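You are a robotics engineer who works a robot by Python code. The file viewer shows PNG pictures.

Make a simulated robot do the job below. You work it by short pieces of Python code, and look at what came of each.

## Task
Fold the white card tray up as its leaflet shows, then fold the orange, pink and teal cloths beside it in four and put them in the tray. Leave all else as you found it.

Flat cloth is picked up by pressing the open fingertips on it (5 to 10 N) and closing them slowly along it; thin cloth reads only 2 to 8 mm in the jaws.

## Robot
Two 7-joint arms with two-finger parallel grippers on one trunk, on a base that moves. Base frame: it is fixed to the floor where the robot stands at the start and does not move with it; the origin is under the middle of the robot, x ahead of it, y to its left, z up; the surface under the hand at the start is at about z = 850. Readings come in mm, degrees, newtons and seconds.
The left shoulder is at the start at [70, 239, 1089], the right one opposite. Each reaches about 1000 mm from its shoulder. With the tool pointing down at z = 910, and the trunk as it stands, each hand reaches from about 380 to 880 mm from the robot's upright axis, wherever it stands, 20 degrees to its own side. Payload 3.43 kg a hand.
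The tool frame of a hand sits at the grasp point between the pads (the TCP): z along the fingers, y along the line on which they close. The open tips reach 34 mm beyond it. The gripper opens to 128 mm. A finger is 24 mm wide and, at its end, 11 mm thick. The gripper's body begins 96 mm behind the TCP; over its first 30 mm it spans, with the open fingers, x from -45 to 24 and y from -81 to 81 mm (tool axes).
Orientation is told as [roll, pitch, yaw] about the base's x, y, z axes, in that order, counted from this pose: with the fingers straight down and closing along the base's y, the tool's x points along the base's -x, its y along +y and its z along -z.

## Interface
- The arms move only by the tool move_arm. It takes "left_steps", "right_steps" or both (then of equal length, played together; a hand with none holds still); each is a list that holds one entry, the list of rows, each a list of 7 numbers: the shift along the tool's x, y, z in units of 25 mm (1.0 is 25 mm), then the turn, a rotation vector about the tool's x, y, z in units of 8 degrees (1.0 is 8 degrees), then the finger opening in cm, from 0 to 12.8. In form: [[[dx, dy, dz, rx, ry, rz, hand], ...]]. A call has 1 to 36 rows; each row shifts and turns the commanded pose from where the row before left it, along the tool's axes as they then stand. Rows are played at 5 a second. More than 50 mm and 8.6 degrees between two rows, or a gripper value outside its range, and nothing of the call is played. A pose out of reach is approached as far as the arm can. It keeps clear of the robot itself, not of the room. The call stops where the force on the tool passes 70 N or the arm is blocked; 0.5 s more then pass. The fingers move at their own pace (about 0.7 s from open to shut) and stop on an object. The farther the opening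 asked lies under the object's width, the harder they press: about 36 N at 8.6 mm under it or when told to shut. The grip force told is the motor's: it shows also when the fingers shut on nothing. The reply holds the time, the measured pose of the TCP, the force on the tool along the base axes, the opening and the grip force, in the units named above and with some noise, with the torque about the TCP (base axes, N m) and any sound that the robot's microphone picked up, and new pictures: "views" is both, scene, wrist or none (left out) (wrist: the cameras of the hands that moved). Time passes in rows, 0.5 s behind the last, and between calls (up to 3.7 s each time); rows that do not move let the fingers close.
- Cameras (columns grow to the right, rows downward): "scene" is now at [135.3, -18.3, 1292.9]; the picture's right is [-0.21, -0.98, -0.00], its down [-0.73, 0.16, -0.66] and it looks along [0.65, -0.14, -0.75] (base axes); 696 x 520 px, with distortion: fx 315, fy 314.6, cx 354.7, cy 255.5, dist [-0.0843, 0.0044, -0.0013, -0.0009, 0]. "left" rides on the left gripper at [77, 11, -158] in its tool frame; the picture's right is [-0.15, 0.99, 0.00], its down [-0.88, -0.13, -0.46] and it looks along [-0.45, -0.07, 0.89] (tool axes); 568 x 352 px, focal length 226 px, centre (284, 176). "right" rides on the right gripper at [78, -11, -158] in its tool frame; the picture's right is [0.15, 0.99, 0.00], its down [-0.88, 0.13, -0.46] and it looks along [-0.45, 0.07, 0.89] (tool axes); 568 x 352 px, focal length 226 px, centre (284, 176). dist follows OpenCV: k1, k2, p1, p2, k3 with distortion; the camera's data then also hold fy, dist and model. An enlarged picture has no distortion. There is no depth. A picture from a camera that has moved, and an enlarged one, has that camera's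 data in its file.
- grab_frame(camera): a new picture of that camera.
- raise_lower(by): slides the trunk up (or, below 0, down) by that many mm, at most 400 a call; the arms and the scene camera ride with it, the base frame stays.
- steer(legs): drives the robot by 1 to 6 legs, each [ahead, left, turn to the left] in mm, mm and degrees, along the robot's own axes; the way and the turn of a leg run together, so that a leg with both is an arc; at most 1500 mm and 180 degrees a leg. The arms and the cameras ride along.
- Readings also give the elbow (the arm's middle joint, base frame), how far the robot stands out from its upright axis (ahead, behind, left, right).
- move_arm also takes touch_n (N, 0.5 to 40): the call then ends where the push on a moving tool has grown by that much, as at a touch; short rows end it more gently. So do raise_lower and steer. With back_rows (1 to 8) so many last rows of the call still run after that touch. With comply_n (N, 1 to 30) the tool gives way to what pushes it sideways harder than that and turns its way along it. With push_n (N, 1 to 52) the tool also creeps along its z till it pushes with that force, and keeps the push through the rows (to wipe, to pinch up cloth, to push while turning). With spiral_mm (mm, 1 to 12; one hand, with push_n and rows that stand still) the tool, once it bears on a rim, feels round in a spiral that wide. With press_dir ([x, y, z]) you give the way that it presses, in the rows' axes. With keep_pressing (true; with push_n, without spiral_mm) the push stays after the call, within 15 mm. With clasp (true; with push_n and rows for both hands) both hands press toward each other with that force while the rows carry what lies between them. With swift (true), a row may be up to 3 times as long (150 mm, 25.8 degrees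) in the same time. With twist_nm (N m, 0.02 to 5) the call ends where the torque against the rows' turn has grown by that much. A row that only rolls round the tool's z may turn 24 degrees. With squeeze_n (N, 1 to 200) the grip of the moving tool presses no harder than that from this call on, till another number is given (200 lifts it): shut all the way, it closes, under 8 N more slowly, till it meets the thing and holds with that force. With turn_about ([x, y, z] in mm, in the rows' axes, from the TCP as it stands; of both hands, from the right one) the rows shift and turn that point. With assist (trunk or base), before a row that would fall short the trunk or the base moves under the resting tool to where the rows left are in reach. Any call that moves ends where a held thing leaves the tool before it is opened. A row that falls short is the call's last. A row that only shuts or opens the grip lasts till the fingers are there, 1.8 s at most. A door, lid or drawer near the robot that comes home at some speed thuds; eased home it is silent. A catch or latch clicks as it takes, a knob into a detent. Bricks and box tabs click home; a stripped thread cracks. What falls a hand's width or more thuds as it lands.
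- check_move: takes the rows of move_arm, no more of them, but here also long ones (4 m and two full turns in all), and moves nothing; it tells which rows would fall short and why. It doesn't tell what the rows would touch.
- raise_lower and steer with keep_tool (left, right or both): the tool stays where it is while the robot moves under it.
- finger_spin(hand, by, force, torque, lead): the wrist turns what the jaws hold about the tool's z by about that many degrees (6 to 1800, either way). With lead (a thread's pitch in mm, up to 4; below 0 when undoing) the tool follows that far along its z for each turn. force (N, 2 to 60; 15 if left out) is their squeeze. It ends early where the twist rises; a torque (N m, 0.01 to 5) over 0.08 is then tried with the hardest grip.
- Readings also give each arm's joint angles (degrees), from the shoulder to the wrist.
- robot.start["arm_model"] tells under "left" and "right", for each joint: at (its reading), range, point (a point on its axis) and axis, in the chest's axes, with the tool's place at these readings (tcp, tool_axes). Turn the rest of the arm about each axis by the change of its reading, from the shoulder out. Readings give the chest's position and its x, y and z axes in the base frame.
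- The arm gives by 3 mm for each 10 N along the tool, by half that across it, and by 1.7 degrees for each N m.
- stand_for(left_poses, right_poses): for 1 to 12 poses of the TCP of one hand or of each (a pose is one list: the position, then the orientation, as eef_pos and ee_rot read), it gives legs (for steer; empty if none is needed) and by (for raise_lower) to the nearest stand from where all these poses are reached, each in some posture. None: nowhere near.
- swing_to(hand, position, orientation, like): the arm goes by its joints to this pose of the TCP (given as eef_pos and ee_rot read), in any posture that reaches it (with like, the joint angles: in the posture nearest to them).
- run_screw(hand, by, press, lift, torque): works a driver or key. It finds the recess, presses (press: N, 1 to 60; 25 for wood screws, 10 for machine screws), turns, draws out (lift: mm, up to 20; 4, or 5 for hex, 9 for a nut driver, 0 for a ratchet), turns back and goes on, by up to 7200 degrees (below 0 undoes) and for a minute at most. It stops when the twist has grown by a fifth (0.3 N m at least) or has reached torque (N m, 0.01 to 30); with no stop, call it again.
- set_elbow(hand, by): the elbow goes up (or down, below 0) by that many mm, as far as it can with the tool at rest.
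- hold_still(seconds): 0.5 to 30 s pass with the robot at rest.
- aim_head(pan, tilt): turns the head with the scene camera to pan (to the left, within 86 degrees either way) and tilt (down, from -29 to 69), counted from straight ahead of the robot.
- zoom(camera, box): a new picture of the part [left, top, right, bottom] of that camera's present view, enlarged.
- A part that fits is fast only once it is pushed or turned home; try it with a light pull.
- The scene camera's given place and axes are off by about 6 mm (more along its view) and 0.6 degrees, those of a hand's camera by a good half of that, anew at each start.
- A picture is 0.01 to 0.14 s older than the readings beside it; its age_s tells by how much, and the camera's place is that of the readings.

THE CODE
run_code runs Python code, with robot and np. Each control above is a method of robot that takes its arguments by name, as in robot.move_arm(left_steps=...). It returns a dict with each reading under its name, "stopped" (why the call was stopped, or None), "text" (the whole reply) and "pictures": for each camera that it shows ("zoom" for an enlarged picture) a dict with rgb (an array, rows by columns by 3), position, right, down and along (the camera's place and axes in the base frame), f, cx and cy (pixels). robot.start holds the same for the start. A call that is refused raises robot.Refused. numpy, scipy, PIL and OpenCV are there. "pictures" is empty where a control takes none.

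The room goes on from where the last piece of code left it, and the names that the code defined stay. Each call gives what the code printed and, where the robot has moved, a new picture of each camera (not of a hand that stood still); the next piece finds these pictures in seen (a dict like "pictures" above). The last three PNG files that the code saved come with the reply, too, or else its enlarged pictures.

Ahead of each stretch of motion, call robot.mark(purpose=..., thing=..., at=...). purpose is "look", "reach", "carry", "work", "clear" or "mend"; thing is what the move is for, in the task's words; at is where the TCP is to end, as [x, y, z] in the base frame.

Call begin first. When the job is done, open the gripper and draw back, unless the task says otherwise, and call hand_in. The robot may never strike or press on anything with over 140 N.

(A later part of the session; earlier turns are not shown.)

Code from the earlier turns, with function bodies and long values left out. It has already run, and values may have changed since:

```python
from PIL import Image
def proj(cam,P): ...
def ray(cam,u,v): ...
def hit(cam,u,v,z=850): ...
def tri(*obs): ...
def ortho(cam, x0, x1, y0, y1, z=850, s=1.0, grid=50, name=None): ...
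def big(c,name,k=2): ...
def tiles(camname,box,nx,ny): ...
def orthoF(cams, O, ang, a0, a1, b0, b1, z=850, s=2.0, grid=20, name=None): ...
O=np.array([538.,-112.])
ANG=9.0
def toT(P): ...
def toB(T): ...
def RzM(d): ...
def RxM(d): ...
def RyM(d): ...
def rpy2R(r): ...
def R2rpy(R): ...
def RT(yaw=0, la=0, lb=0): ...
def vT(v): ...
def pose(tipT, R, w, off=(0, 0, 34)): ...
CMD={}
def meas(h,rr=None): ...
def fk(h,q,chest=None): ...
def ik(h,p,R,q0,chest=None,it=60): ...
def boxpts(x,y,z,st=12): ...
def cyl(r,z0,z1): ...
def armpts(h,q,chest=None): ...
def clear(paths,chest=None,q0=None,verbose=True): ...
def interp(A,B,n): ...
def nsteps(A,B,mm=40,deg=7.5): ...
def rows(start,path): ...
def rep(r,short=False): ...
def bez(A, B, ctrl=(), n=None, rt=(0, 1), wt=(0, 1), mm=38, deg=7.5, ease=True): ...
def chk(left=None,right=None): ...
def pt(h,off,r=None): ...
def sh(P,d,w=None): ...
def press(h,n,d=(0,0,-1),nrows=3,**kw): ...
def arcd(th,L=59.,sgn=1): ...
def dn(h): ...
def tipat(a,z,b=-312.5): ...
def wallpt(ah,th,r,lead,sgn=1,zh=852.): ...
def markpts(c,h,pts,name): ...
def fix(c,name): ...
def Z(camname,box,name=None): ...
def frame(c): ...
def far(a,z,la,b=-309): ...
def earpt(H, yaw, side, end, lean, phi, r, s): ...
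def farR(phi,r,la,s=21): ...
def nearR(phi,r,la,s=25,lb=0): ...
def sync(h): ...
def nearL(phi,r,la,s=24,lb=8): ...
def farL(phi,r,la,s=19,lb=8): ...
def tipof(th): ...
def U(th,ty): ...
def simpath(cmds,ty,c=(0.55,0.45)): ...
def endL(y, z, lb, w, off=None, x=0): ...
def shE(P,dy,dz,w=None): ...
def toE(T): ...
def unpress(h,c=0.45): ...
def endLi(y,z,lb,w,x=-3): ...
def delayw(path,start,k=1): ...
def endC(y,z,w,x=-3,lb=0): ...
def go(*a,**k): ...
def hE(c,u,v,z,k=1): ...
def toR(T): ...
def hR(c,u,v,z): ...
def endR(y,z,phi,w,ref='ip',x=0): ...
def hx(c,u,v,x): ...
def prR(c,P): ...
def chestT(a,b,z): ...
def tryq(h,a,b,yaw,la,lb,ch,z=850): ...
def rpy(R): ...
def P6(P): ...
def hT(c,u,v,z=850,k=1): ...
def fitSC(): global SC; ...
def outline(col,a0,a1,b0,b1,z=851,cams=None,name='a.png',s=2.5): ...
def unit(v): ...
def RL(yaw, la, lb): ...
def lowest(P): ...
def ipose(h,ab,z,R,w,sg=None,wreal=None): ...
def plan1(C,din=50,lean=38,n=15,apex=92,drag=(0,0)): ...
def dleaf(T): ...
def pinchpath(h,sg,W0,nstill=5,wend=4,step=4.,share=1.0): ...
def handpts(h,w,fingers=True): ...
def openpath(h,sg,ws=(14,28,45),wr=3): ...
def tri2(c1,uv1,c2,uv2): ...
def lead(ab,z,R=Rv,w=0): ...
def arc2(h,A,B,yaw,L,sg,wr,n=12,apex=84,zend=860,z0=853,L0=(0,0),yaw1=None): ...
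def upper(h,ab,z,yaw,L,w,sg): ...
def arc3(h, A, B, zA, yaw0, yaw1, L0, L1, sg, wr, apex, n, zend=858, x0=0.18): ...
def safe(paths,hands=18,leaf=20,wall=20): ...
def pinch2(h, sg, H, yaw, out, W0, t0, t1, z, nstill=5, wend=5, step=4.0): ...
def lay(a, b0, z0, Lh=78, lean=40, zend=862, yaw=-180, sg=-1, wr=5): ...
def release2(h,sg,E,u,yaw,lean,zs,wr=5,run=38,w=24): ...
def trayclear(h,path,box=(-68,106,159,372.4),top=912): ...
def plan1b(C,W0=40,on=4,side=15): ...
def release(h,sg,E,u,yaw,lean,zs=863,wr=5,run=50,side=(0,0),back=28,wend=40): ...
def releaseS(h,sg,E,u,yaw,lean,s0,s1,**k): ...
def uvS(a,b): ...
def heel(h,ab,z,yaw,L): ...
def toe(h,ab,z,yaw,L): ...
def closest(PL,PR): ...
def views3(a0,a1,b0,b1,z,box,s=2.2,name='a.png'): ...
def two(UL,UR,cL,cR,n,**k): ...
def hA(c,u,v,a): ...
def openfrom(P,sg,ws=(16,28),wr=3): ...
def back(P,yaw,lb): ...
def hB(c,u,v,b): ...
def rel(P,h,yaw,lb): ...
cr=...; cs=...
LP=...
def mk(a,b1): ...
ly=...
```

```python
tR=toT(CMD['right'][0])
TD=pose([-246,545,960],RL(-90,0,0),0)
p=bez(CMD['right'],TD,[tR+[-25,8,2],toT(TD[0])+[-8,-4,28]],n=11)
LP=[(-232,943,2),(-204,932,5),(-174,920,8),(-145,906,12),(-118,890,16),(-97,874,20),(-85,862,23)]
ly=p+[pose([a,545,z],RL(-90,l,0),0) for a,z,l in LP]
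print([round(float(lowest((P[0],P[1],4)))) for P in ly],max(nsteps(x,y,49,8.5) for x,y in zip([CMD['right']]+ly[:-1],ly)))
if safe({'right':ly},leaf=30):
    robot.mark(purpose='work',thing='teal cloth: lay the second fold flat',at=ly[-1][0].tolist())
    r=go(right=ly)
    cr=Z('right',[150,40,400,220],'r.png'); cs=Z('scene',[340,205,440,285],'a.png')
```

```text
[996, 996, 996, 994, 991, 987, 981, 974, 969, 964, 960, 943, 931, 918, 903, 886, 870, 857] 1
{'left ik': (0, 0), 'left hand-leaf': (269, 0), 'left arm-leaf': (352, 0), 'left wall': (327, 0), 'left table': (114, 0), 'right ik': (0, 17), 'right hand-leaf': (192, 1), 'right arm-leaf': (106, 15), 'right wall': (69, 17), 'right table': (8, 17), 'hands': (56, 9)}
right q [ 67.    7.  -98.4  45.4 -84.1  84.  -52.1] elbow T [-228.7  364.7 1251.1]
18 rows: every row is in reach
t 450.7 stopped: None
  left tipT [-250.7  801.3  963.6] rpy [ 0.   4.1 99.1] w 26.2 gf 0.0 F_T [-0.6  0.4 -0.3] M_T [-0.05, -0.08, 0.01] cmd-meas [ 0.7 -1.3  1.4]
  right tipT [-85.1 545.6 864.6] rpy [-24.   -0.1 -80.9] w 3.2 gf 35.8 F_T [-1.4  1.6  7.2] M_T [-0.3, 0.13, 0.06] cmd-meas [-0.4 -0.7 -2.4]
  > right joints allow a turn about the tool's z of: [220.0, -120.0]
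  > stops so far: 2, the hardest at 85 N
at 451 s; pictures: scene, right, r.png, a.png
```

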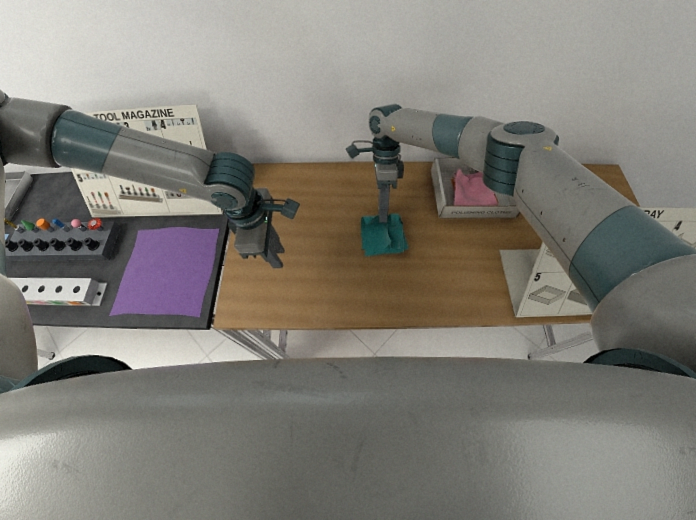

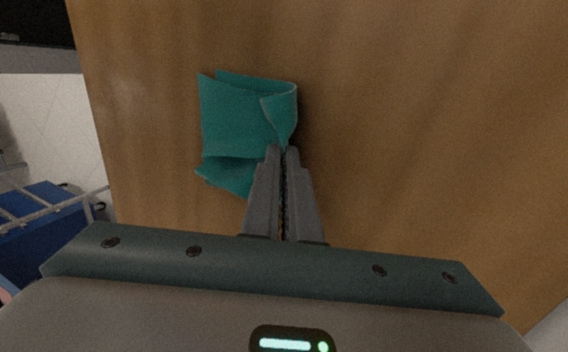

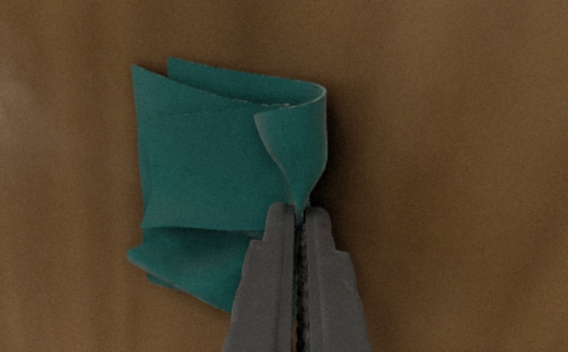

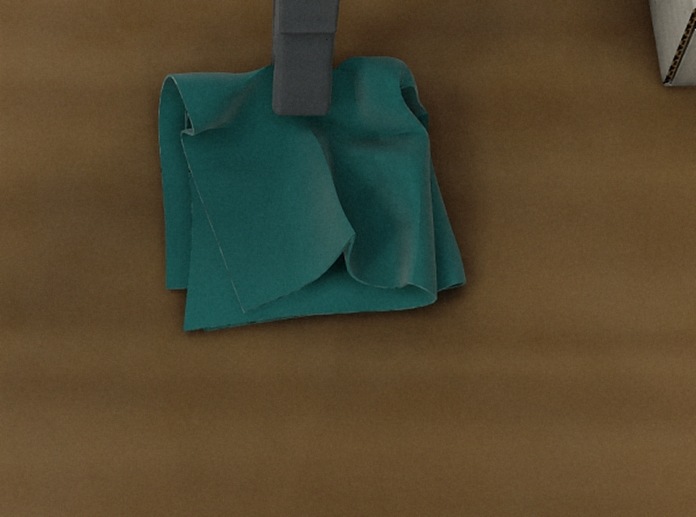

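```python
P=sh(CMD['right'],(0,0,2))
o=openfrom(P,1,ws=(15,26)); u=toT(o[-1][0]+o[-1][1]@np.array([0,-13,34.])); print(u)
for da,z,l in((12,873,18),(25,871,12),(38,870,6),(48,872,2),(50,892,0)):
    o.append(upper('right',(u[0]+da,u[1]),z,-90,(l,0),26,1))
print([round(float(lowest(P))) for P in o])
if safe({'right':o}):
    robot.mark(purpose='clear',thing='teal cloth: let go of the second fold',at=o[-1][0].tolist())
    r=go(right=o)
    cr=Z('right',[110,40,340,220],'r.png'); cs=Z('scene',[345,200,425,270],'a.png')
    Is=[orthoF([c],O,ANG,-215,-45,460,630,858,4,20) for c in (cs,cr)]
    W=Image.new('RGB',(Is[0].width*2,Is[0].height))
    for i,I in enumerate(Is): W.paste(I,(i*I.width,0))
    W.save('b.png')
```

```text
[-107.6  545.   873.6]
[859, 859, 862, 863, 866, 871, 892]
{'left ik': (0, 0), 'left hand-leaf': (269, 0), 'left arm-leaf': (352, 0), 'left wall': (327, 0), 'left table': (114, 0), 'right ik': (0, 6), 'right hand-leaf': (279, 6), 'right arm-leaf': (108, 4), 'right wall': (74, 0), 'right table': (9, 0), 'hands': (165, 6)}
right q [  71.8   17.3 -101.4   73.6 -102.8   69.3  -29.8] elbow T [-227.3  289.6 1287.6]
7 rows: every row is in reach
t 452.5 stopped: None
  left tipT [-250.   800.8  963.4] rpy [ 0.1  4.1 99.1] w 26.2 gf 0.2 F_T [-0.3 -0.2 -0.2] M_T [0.06, -0.05, 0.02] cmd-meas [-0.1 -0.8  1.6]
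  right tipT [-43.8 544.7 891.2] rpy [ -0.4  -0.2 -80.9] w 26.2 gf 0.0 F_T [ 0.2 -0.1  0.2] M_T [-0.0, 0.05, -0.04] cmd-meas [-0.9  0.2  0.8]
  > right joints allow a turn about the tool's z of: [210.0, -140.0]
  > stops so far: 2, the hardest at 85 N
at 453 s; pictures: scene, right, r.png, a.png, b.png
```

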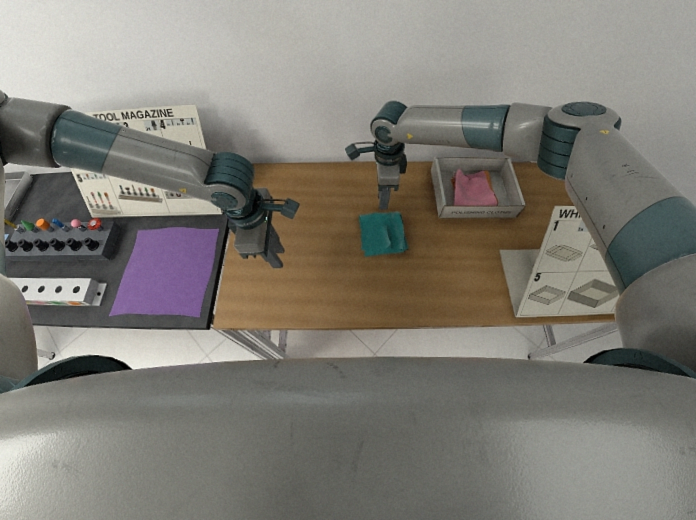

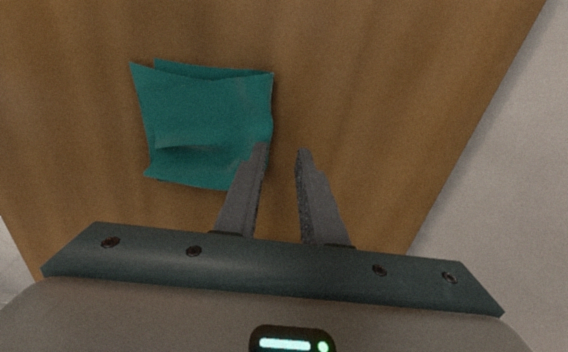

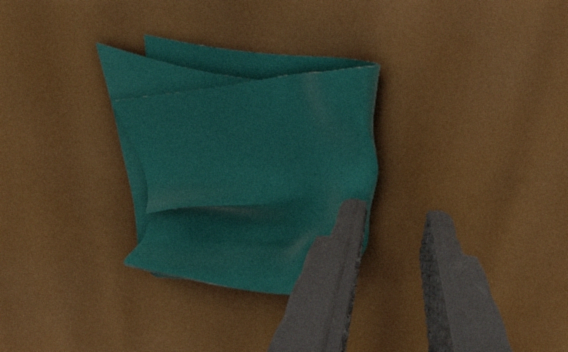

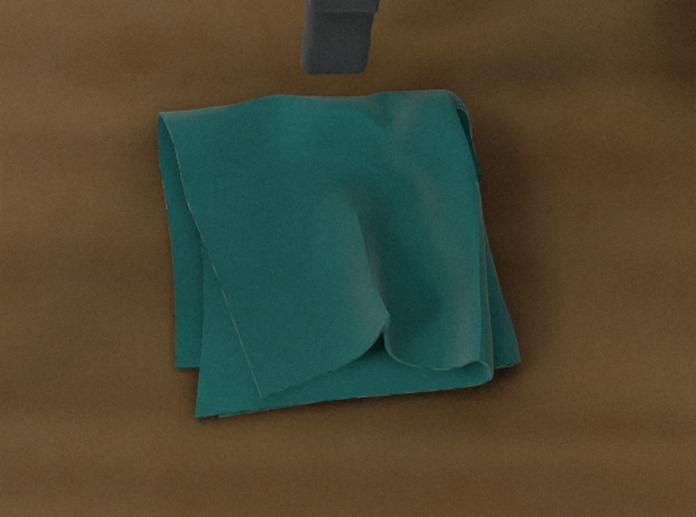

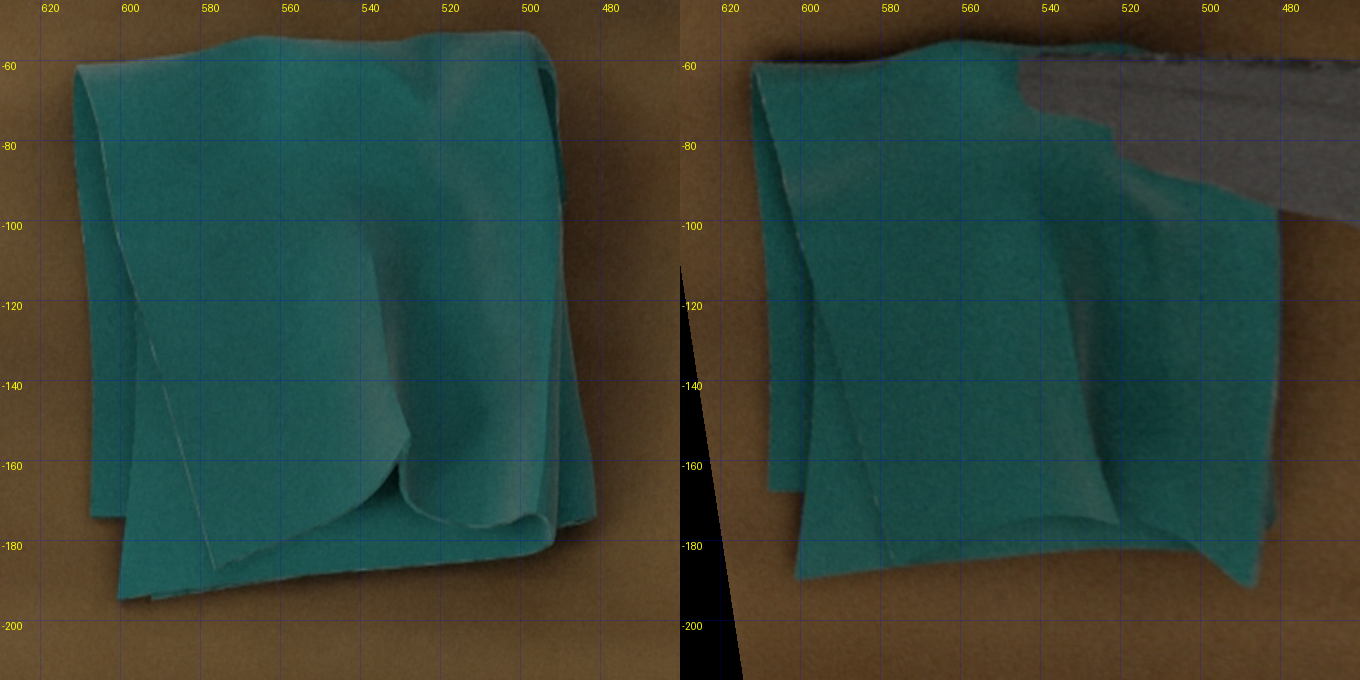

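```python
W0=43; H=np.array([-121.,523.]); out=np.array([0,-1.])
PH=ipose('right',H,890,RL(-180,0,-3.5),W0,sg=-1)
tR=toT(CMD['right'][0])
p=bez(CMD['right'],PH,[tR+[-15,-8,22],toT(PH[0])+[10,5,25]],mm=40,deg=8.3,wt=(0.2,0.9))
print(len(p),[round(float(lowest(P))) for P in p])
q=pinch2('right',-1,H,-180,out,W0,3.5,6,855,nstill=1,wend=7)
ok=safe({'right':p+[sh(PH,(0,0,-20))]+q},leaf=25)
if ok:
    robot.mark(purpose='reach',thing='teal cloth: closed side of the packet',at=sh(PH,(0,0,-36))[0].tolist())
    r=go(right=p)
    views3(-215,-45,460,630,862,[345,200,425,270],s=2.5)
```

```text
11 [895, 898, 902, 905, 907, 906, 903, 899, 894, 890, 887]
{'left ik': (0, 0), 'left hand-leaf': (269, 0), 'left arm-leaf': (352, 0), 'left wall': (327, 0), 'left table': (114, 0), 'right ik': (0, 23), 'right hand-leaf': (182, 9), 'right arm-leaf': (48, 17), 'right wall': (121, 0), 'right table': (2, 16), 'hands': (172, 0)}
right q [  61.2   28.1  -93.5   89.4 -113.4   68.    65. ] elbow T [-278.1  212.7 1233. ]
24 rows: every row is in reach
t 455.3 stopped: None
  left tipT [-249.7  800.4  963.4] rpy [ 0.1  4.1 99.1] w 26.2 gf 0.0 F_T [-0.3  0.8 -0.1] M_T [-0.11, -0.04, 0.01] cmd-meas [-0.3 -0.5  1.6]
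  right tipT [-120.7  500.6  888.4] rpy [  -3.4   -0.6 -171.2] w 41.3 gf 0.1 F_T [-0.2  0.2  0.9] M_T [-0.05, -0.03, 0.01] cmd-meas [-0.6  0.9  0.3]
  > right joints allow a turn about the tool's z of: [110.0, -240.0]
  > stops so far: 2, the hardest at 85 N
at 455 s; pictures: scene, right, a.png
```

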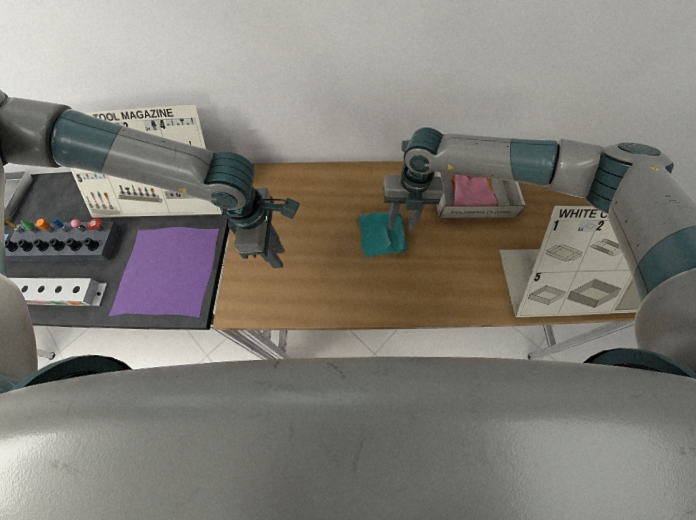

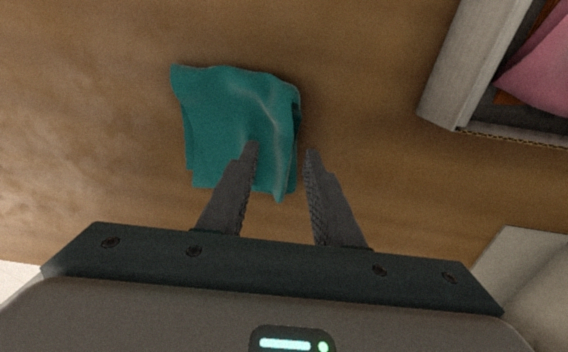

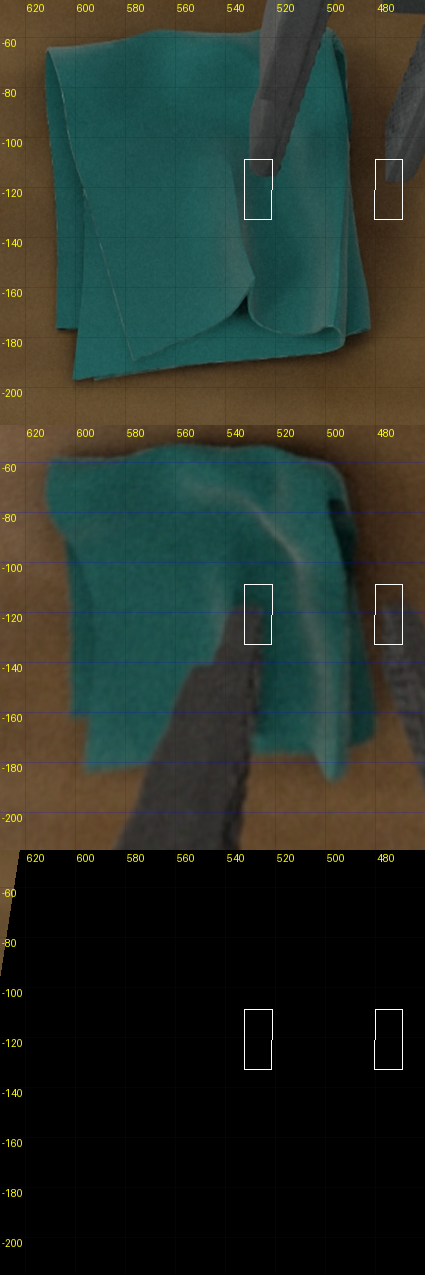

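```python
W0=45; H=np.array([-121.,525.])
P0=ipose('right',H,866,RL(-180,0,-3.5),W0,sg=-1)
robot.mark(purpose='work',thing='teal cloth: pinch the packet',at=sh(P0,(0,19,-12))[0].tolist())
r=go(right=interp(CMD['right'],P0,2),show=False)
q=pinch2('right',-1,H,-180,out,W0,3.5,6,866,nstill=5,wend=7)
r=go(right=q,push_n=8)
cr=Z('right',[180,50,350,200],'r.png'); cs=Z('scene',[345,200,425,270],'a.png')
```

```text
t 459.8 stopped: None
  left tipT [-249.9  800.3  963.4] rpy [ 0.   4.1 99.1] w 26.2 gf 0.1 F_T [-0.3  0.6 -0.1] M_T [-0.08, -0.05, 0.01] cmd-meas [-0.1 -0.4  1.6]
  right tipT [-120.4  521.1  851.8] rpy [  -5.7   -0.1 -171.2] w 5.7 gf 6.3 F_T [-0.5 -2.   7.2] M_T [-0.06, -0.07, -0.01] cmd-meas [0. 0. 0.]
  > right joints allow a turn about the tool's z of: [150.0, -240.0]
  > stops so far: 2, the hardest at 85 N
at 460 s; pictures: scene, right, r.png, a.png
```

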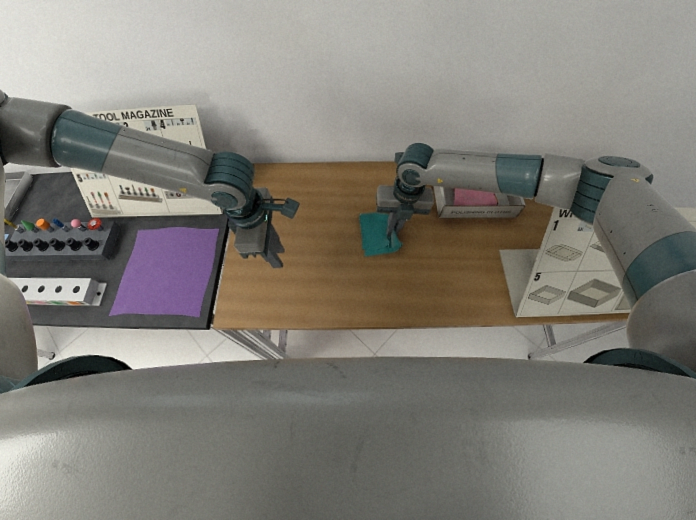

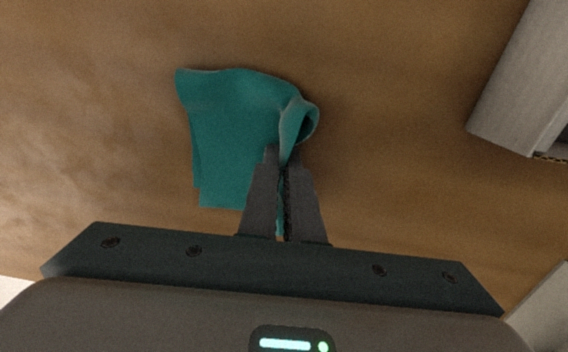

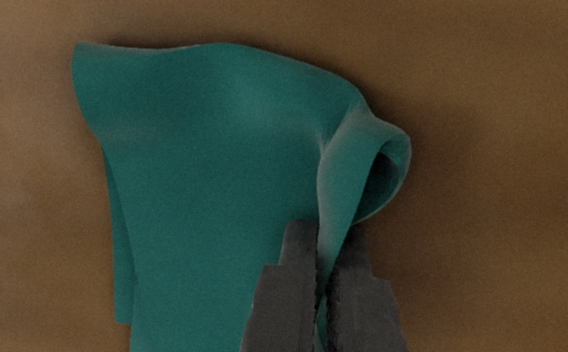

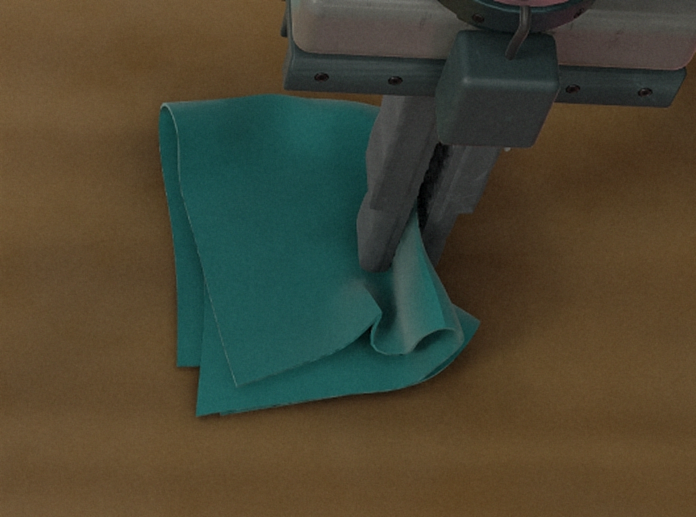

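```python
unpress('right')
t=pt('right',(0,0,34))
up=[pose([t[0]+da,t[1]+db,z],RL(-180,0,l),0) for da,db,z,l in((0,1,856,-5.5),(0,3,866,-5),(0,6,882,-4),(0,8,902,-3),(1,8,924,-2))]
robot.mark(purpose='carry',thing='teal cloth to the tray',at=toB([19,290,890]).tolist())
r=go(right=up)
cr=Z('right',[180,50,350,200],'r.png'); cs=Z('scene',[350,195,430,265],'a.png')
```

```text
t 461.3 stopped: None
  left tipT [-249.9  800.5  963.4] rpy [ 0.1  4.1 99.1] w 26.2 gf 0.1 F_T [-0.3  0.5 -0.1] M_T [-0.07, -0.04, 0.0] cmd-meas [-0.1 -0.6  1.6]
  right tipT [-119.7  528.2  923.9] rpy [  -2.2   -0.1 -171.1] w 3.8 gf 36.3 F_T [ 0.   0.  -0.3] M_T [-0.01, 0.02, -0.02] cmd-meas [0.2 1.  0.1]
  > right joints allow a turn about the tool's z of: [130.0, -240.0]
  > stops so far: 2, the hardest at 85 N
at 461 s; pictures: scene, right, r.png, a.png
```

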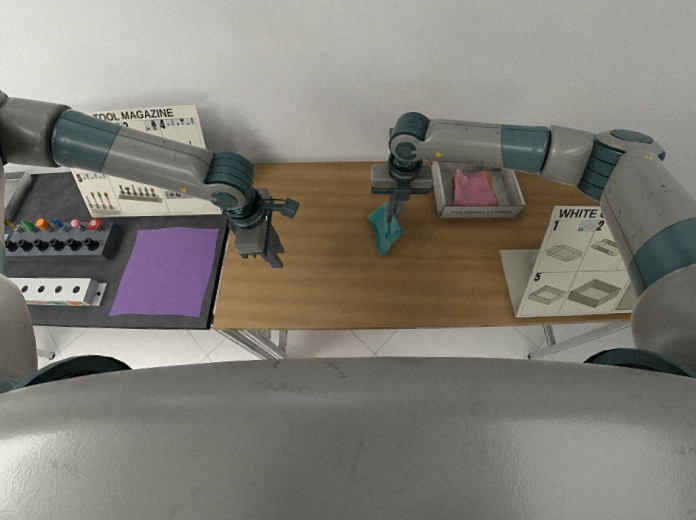

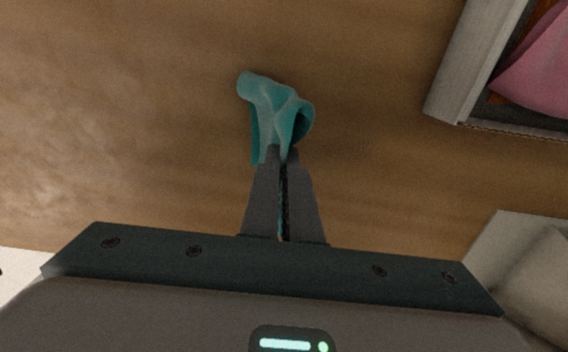

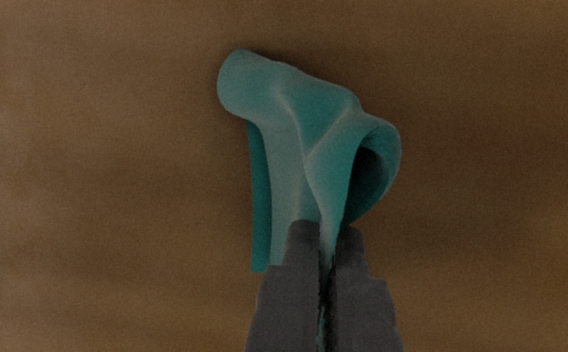

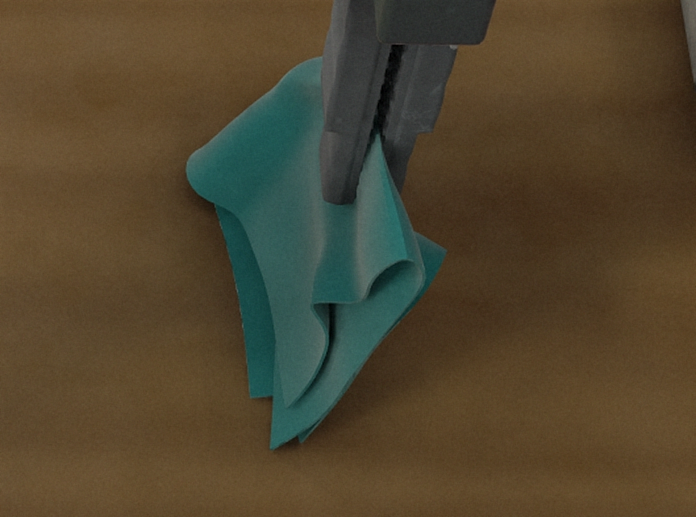

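```python
tR=toT(CMD['right'][0])
TOP=pose([19,214,1012],RL(-180,0,11),0)
car=bez(CMD['right'],TOP,[tR+[0,0,115],tR+[60,-110,135],toT(TOP[0])+[-15,40,35]],mm=44)
print(len(car),[np.round(toT(P[0]+P[1][:,2]*34)).astype(int).tolist() for P in car])
if safe({'right':car},leaf=25):
    r=go(right=car[:6],show=False)
    cs=Z('scene',[365,175,455,255],'b.png'); print(r['right_gripper_width'],r['stopped'])
    cr=Z('right',[190,50,370,200],'r.png')
```

```text
16 [[-119, 528, 938], [-118, 525, 953], [-115, 519, 969], [-110, 509, 987], [-102, 493, 1005], [-90, 468, 1020], [-75, 436, 1032], [-57, 398, 1040], [-39, 358, 1042], [-23, 319, 1041], [-9, 286, 1037], [1, 260, 1031], [9, 242, 1026], [14, 229, 1021], [17, 220, 1016], [19, 214, 1012]]
{'left ik': (0, 0), 'left hand-leaf': (269, 0), 'left arm-leaf': (352, 0), 'left wall': (327, 0), 'left table': (114, 0), 'right ik': (0, 15), 'right hand-leaf': (151, 8), 'right arm-leaf': (95, 0), 'right wall': (34, 15), 'right table': (88, 0), 'hands': (138, 1)}
right q [  78.1   40.5  -91.9   69.4 -104.8   83.3   31.1] elbow T [-282.8  132.2 1351.1]
16 rows: every row is in reach
3.8 None
at 464 s; pictures: scene, right, b.png, r.png
```

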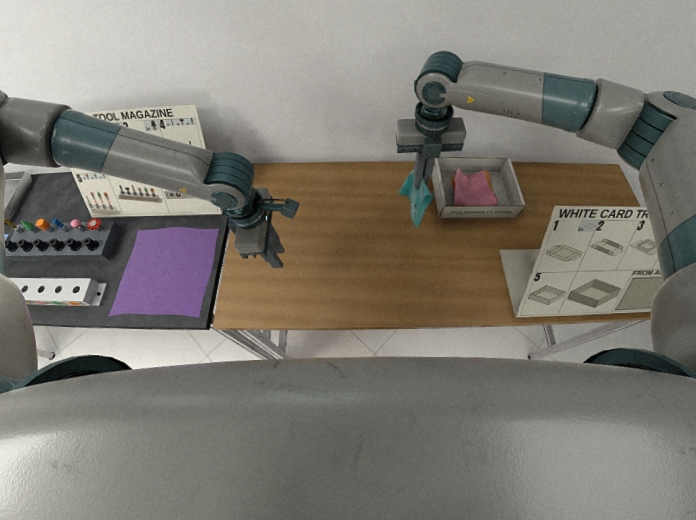

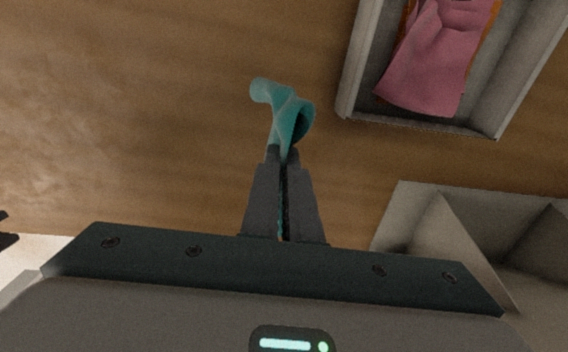

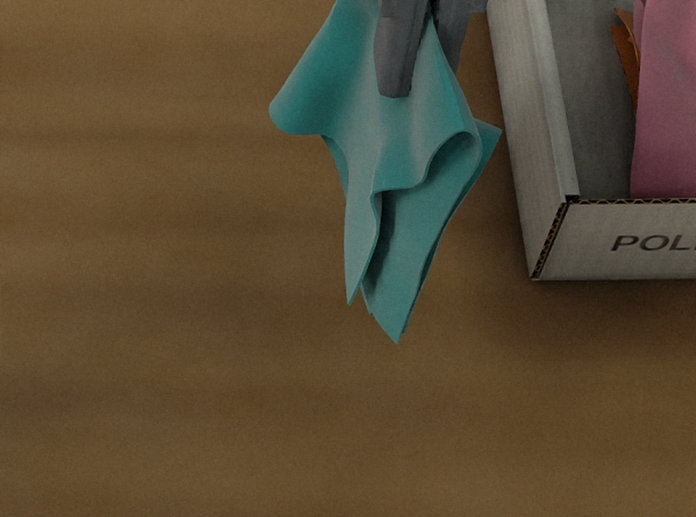

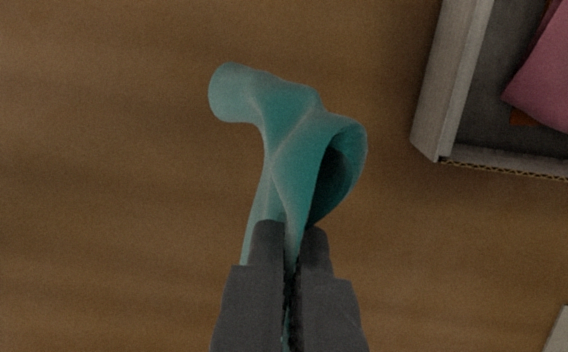

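```python
c=Z('scene',[430,150,530,222],'a.png')
print('far curl',tri2(cs,(269,108),cr,(208,95)))
print('near bottom',[hB(cs,398,345,b).tolist() for b in(462,468,474)])
tR=toT(CMD['right'][0])
TOP2=pose([20,326,1000],RL(-180,0,0),0)
car2=bez(CMD['right'],TOP2,[tR+[35,-45,28],toT(TOP2[0])+[-10,10,40]],mm=40)
LP=[(322,980,2),(312,962,6),(293,943,11),(271,924,16),(252,906,21),(240,893,25),(235,886,27)]
ly=[pose([20,b,z],RL(-180,0,-l),0) for b,z,l in LP]
print(safe({'right':car2+ly},leaf=25)); trayclear('right',[(P[0],P[1],5) for P in ly])
```

```text
far curl [-45.8 508.1 942.5]
near bottom [[-147.5, 462.0, 919.6], [-163.2, 468.0, 944.7], [-179.0, 474.0, 969.9]]
{'left ik': (0, 0), 'left hand-leaf': (269, 0), 'left arm-leaf': (352, 0), 'left wall': (327, 0), 'left table': (114, 0), 'right ik': (0, 15), 'right hand-leaf': (164, 3), 'right arm-leaf': (42, 15), 'right wall': (33, 15), 'right table': (31, 15), 'hands': (198, 0)}
right q [ 61.4  33.2 -73.4  28.8 -73.9  74.3 -14.8] elbow T [-287.8  176.3 1251.4]
16 rows: every row is in reach
True
tray clearance 37
at 464 s; pictures: scene, a.png
```

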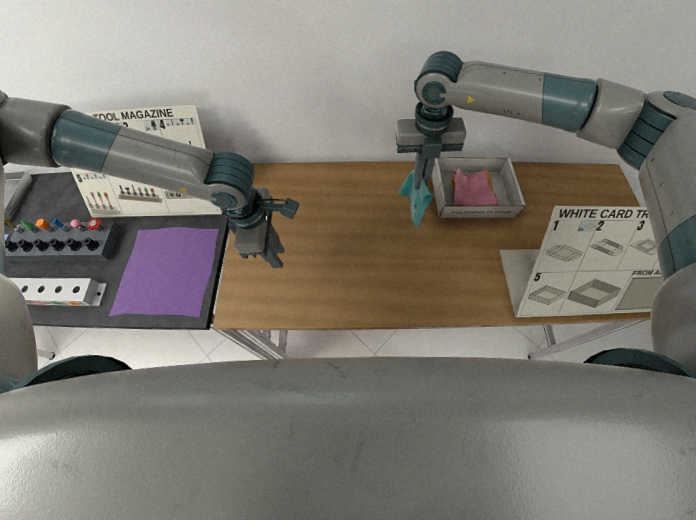

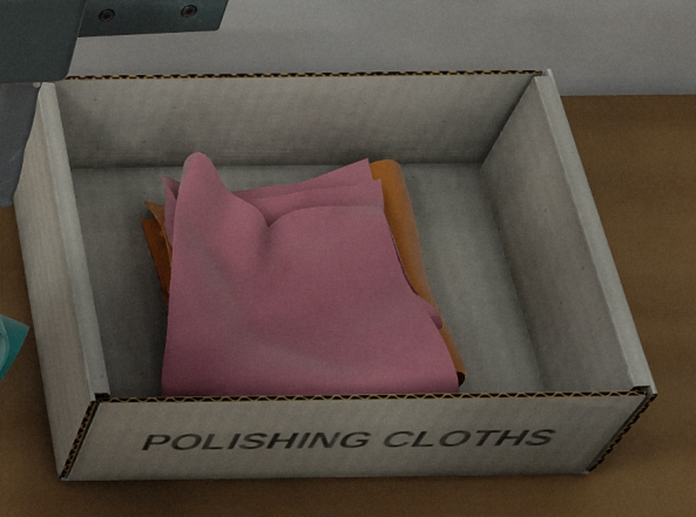

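```python
TOP2=pose([20,316,1003],RL(-180,0,0),0)
car2=bez(CMD['right'],TOP2,[tR+[35,-45,30],toT(TOP2[0])+[-10,10,45]],mm=40)
if safe({'right':car2},leaf=25):
    r=go(right=car2)
    cr=Z('right',[180,40,420,230],'r.png'); cs=Z('scene',[425,135,535,225],'a.png')
```

```text
{'left ik': (0, 0), 'left hand-leaf': (269, 0), 'left arm-leaf': (352, 0), 'left wall': (327, 0), 'left table': (114, 0), 'right ik': (0, 8), 'right hand-leaf': (163, 3), 'right arm-leaf': (146, 8), 'right wall': (33, 8), 'right table': (153, 8), 'hands': (198, 0)}
right q [ 75.7  36.8 -87.8  71.2 -98.8  80.2  34.7] elbow T [-270.3  154.1 1335.1]
9 rows: every row is in reach
t 466.1 stopped: None
  left tipT [-249.8  800.   963.5] rpy [ 0.1  4.  99.1] w 26.2 gf 0.1 F_T [-0.5  0.5  0.2] M_T [-0.06, -0.09, 0.0] cmd-meas [-0.2  0.   1.5]
  right tipT [  19.9  314.7 1001.1] rpy [  -0.1   -0.3 -170.9] w 3.8 gf 36.2 F_T [-0.1  0.3  0.6] M_T [-0.06, 0.01, -0.01] cmd-meas [-0.1  1.4  1.9]
  > right joints allow a turn about the tool's z of: [140.0, -200.0]
  > stops so far: 2, the hardest at 85 N
at 467 s; pictures: scene, right, r.png, a.png
```

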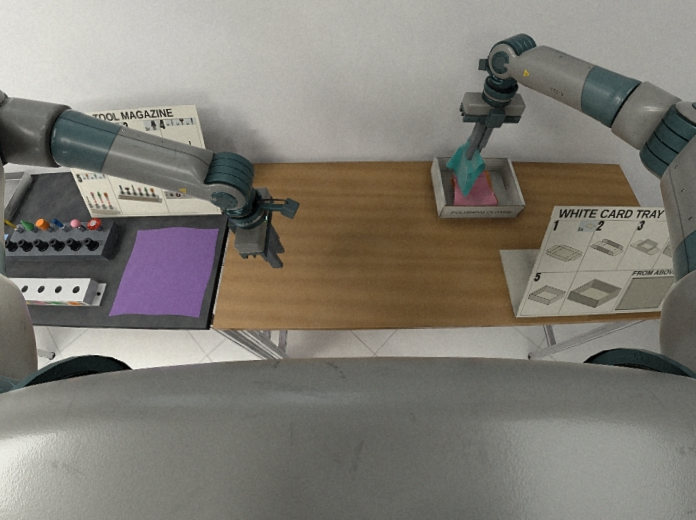

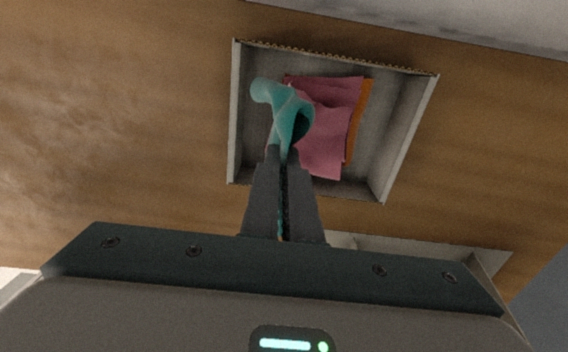

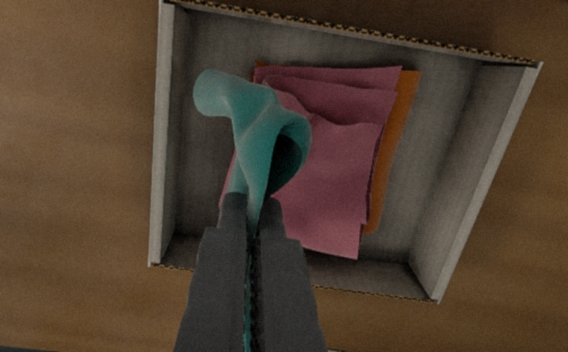

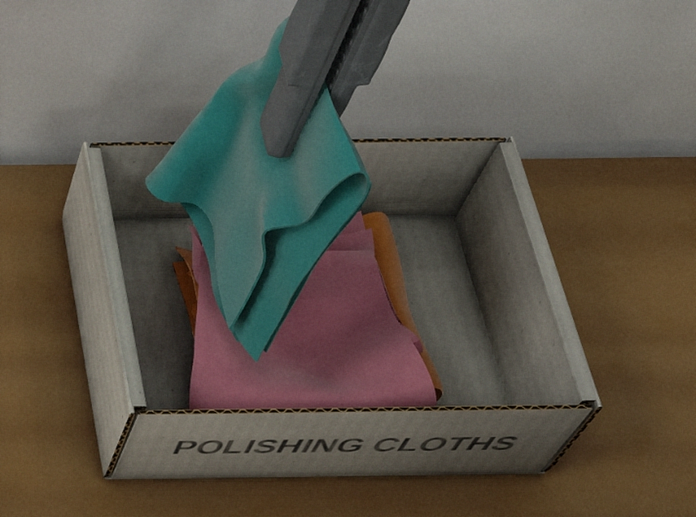

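```python
print([hB(cs,256,360,b).tolist() for b in(312,318,324)])
LP=[(314,984,2),(305,965,6),(288,947,11),(267,929,16),(247,912,21),(233,899,25),(225,892,27)]
ly=[pose([20,b,z],RL(-180,0,-l),0) for b,z,l in LP]
ok=safe({'right':ly},leaf=25) and trayclear('right',[(P[0],P[1],5) for P in ly])>10
if ok:
    robot.mark(purpose='carry',thing='teal cloth: lay it in the tray',at=ly[-1][0].tolist())
    r=go(right=ly)
    cr=Z('right',[160,40,390,230],'r.png'); cs=Z('scene',[425,140,540,225],'a.png')
```

```text
[[-34.5, 312.0, 901.6], [-44.8, 318.0, 915.1], [-55.2, 324.0, 928.5]]
{'left ik': (0, 0), 'left hand-leaf': (269, 0), 'left arm-leaf': (352, 0), 'left wall': (327, 0), 'left table': (114, 0), 'right ik': (0, 6), 'right hand-leaf': (172, 5), 'right arm-leaf': (46, 6), 'right wall': (33, 5), 'right table': (37, 6), 'hands': (387, 0)}
right q [ 61.8  33.5 -72.7  27.7 -74.2  75.4 -15.8] elbow T [-287.1  174.4 1254.6]
7 rows: every row is in reach
tray clearance 30
t 469.5 stopped: None
  left tipT [-249.9  799.6  963.6] rpy [ 0.   4.  99.1] w 26.2 gf 0.1 F_T [-0.2  0.5  0.3] M_T [-0.07, -0.02, 0.0] cmd-meas [-0.1  0.4  1.4]
  right tipT [ 19.9 224.3 889.6] rpy [ -27.    -0.4 -170.9] w 3.8 gf 34.9 F_T [-2.2  1.4 -0.3] M_T [-0.29, -0.39, -0.18] cmd-meas [-0.1  0.7  2.4]
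  > right joints allow a turn about the tool's z of: [190.0, -150.0]
  > stops so far: 2, the hardest at 85 N
at 470 s; pictures: scene, right, r.png, a.png
```

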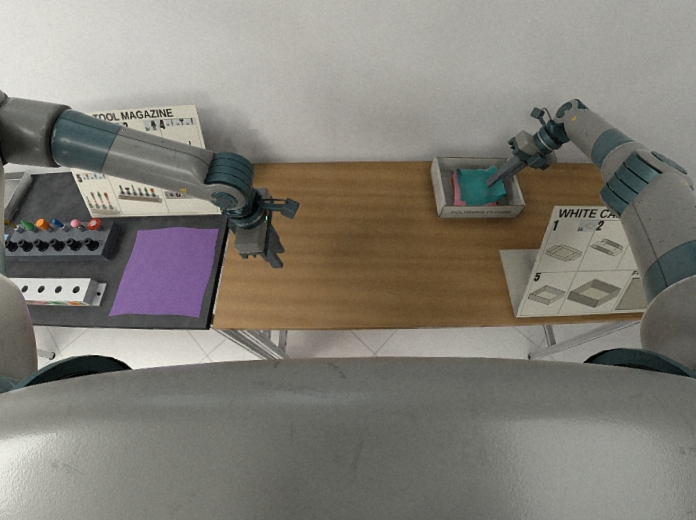

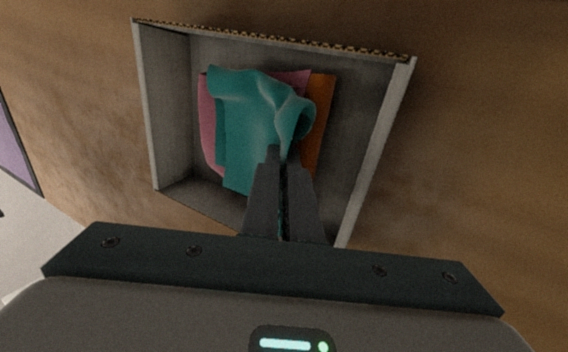

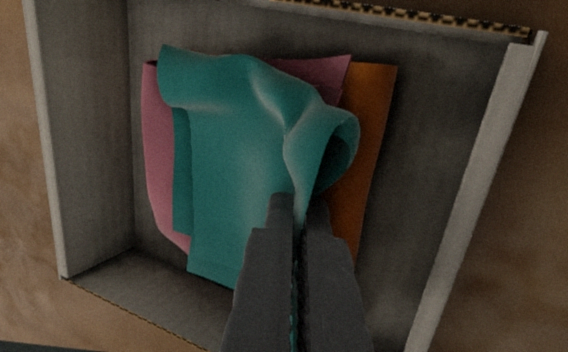

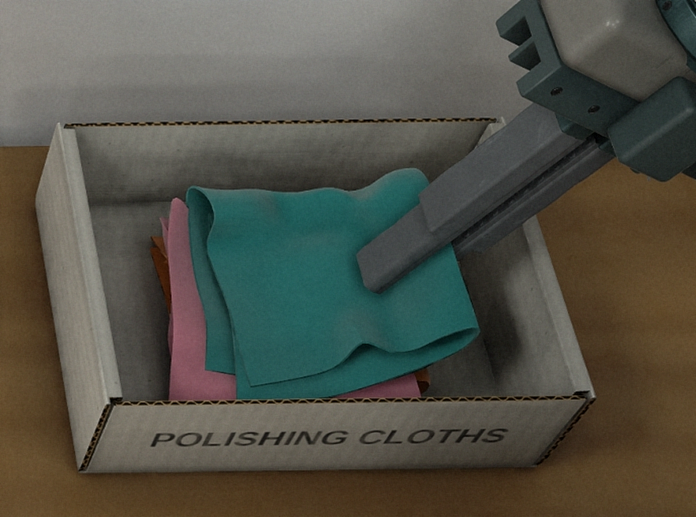

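```python
o=openfrom(CMD['right'],1,ws=(14,22),wr=4)
print('upper pad',toT(o[-1][0]+o[-1][1]@np.array([0,-11,34.])))
for b,z,l in((233,901,22),(223,899,15),(213,897,8),(206,897,3),(205,916,2),(208,944,0)):
    o.append(upper('right',(20,b),z,-180,(0,-l),22,1))
print([round(float(lowest(P))) for P in o])
ok=safe({'right':o},leaf=25) and trayclear('right',o)>7
if ok:
    robot.mark(purpose='clear',thing='teal cloth: let go in the tray',at=o[-1][0].tolist())
    r=go(right=o)
    cr=Z('right',[130,30,360,220],'r.png'); cs=Z('scene',[425,140,540,225],'a.png')
```

```text
upper pad [ 20.  242.8 901.1]
[886, 886, 889, 890, 892, 895, 915, 944]
{'left ik': (0, 0), 'left hand-leaf': (269, 0), 'left arm-leaf': (352, 0), 'left wall': (327, 0), 'left table': (114, 0), 'right ik': (0, 7), 'right hand-leaf': (172, 0), 'right arm-leaf': (46, 0), 'right wall': (33, 7), 'right table': (36, 0), 'hands': (485, 7)}
right q [ 70.7  41.1 -87.2  58.7 -97.4  74.   18.1] elbow T [-296.5  127.4 1310.8]
8 rows: every row is in reach
tray clearance 13
t 472.3 stopped: None
  left tipT [-249.9  799.7  963.6] rpy [ 0.   4.  99.1] w 26.2 gf 0.2 F_T [-0.3  0.7 -0.1] M_T [-0.1, -0.06, 0.01] cmd-meas [-0.1  0.3  1.4]
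  right tipT [ 19.4 196.7 941.8] rpy [  -0.3   -0.2 -171. ] w 21.9 gf 0.1 F_T [-0.1  0.2  0.1] M_T [-0.06, -0.0, -0.01] cmd-meas [0.5 0.5 2.2]
  > right joints allow a turn about the tool's z of: [150.0, -190.0]
  > stops so far: 2, the hardest at 85 N
at 472 s; pictures: scene, right, r.png, a.png
```

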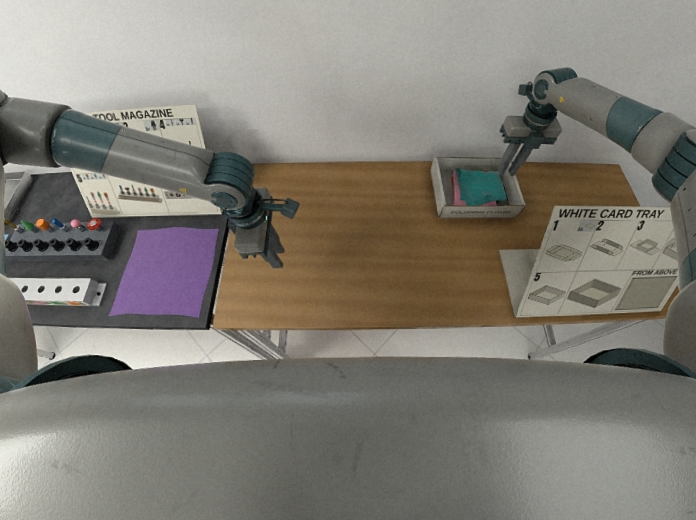

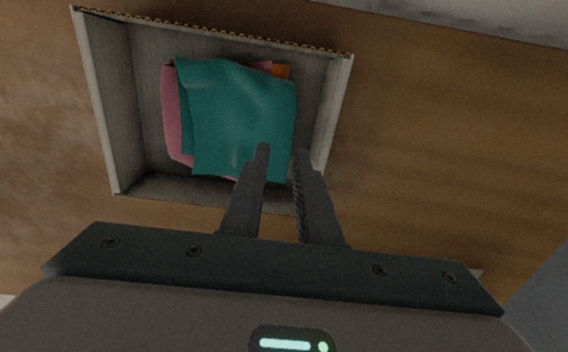

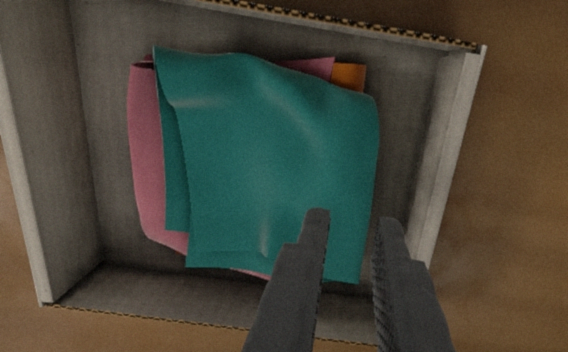

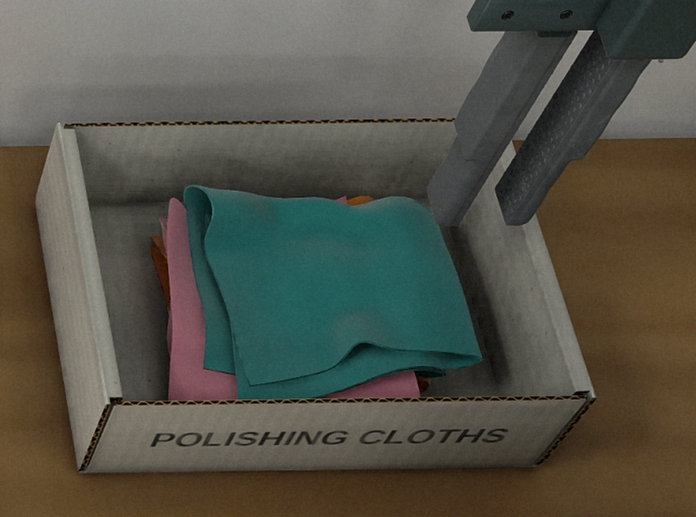

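```python
print('teal far-left top',tri2(cs,(190,186),cr,(156,47)))
print('teal near-right',tri2(cs,(481,359),cr,(359,283)))
print('teal top-layer corner',tri2(cs,(250,385),cr,(188,253)))
print('teal pleat',tri2(cs,(365,343),cr,(266,256)))
print('rim near-left',tri2(cs,(120,400),cr,(52,304)),'rim far-right',tri2(cs,(497,119),cr,(475,47)))
Z('right',[60,0,190,205],'l.png'); Z('right',[270,40,370,200],'r.png'); Z('scene',[520,195,696,325],'a.png')
```

```text
teal far-left top [ 87.1 310.1 884.3]
teal near-right [-33.3 185.4 888.8]
teal top-layer corner [-36.1 299.3 876.1]
teal pleat [-23.1 244.6 891. ]
rim near-left [-67.8 375.4 907.4] rim far-right [111.4 149.8 903.5]
at 472 s; pictures: l.png, r.png, a.png
```

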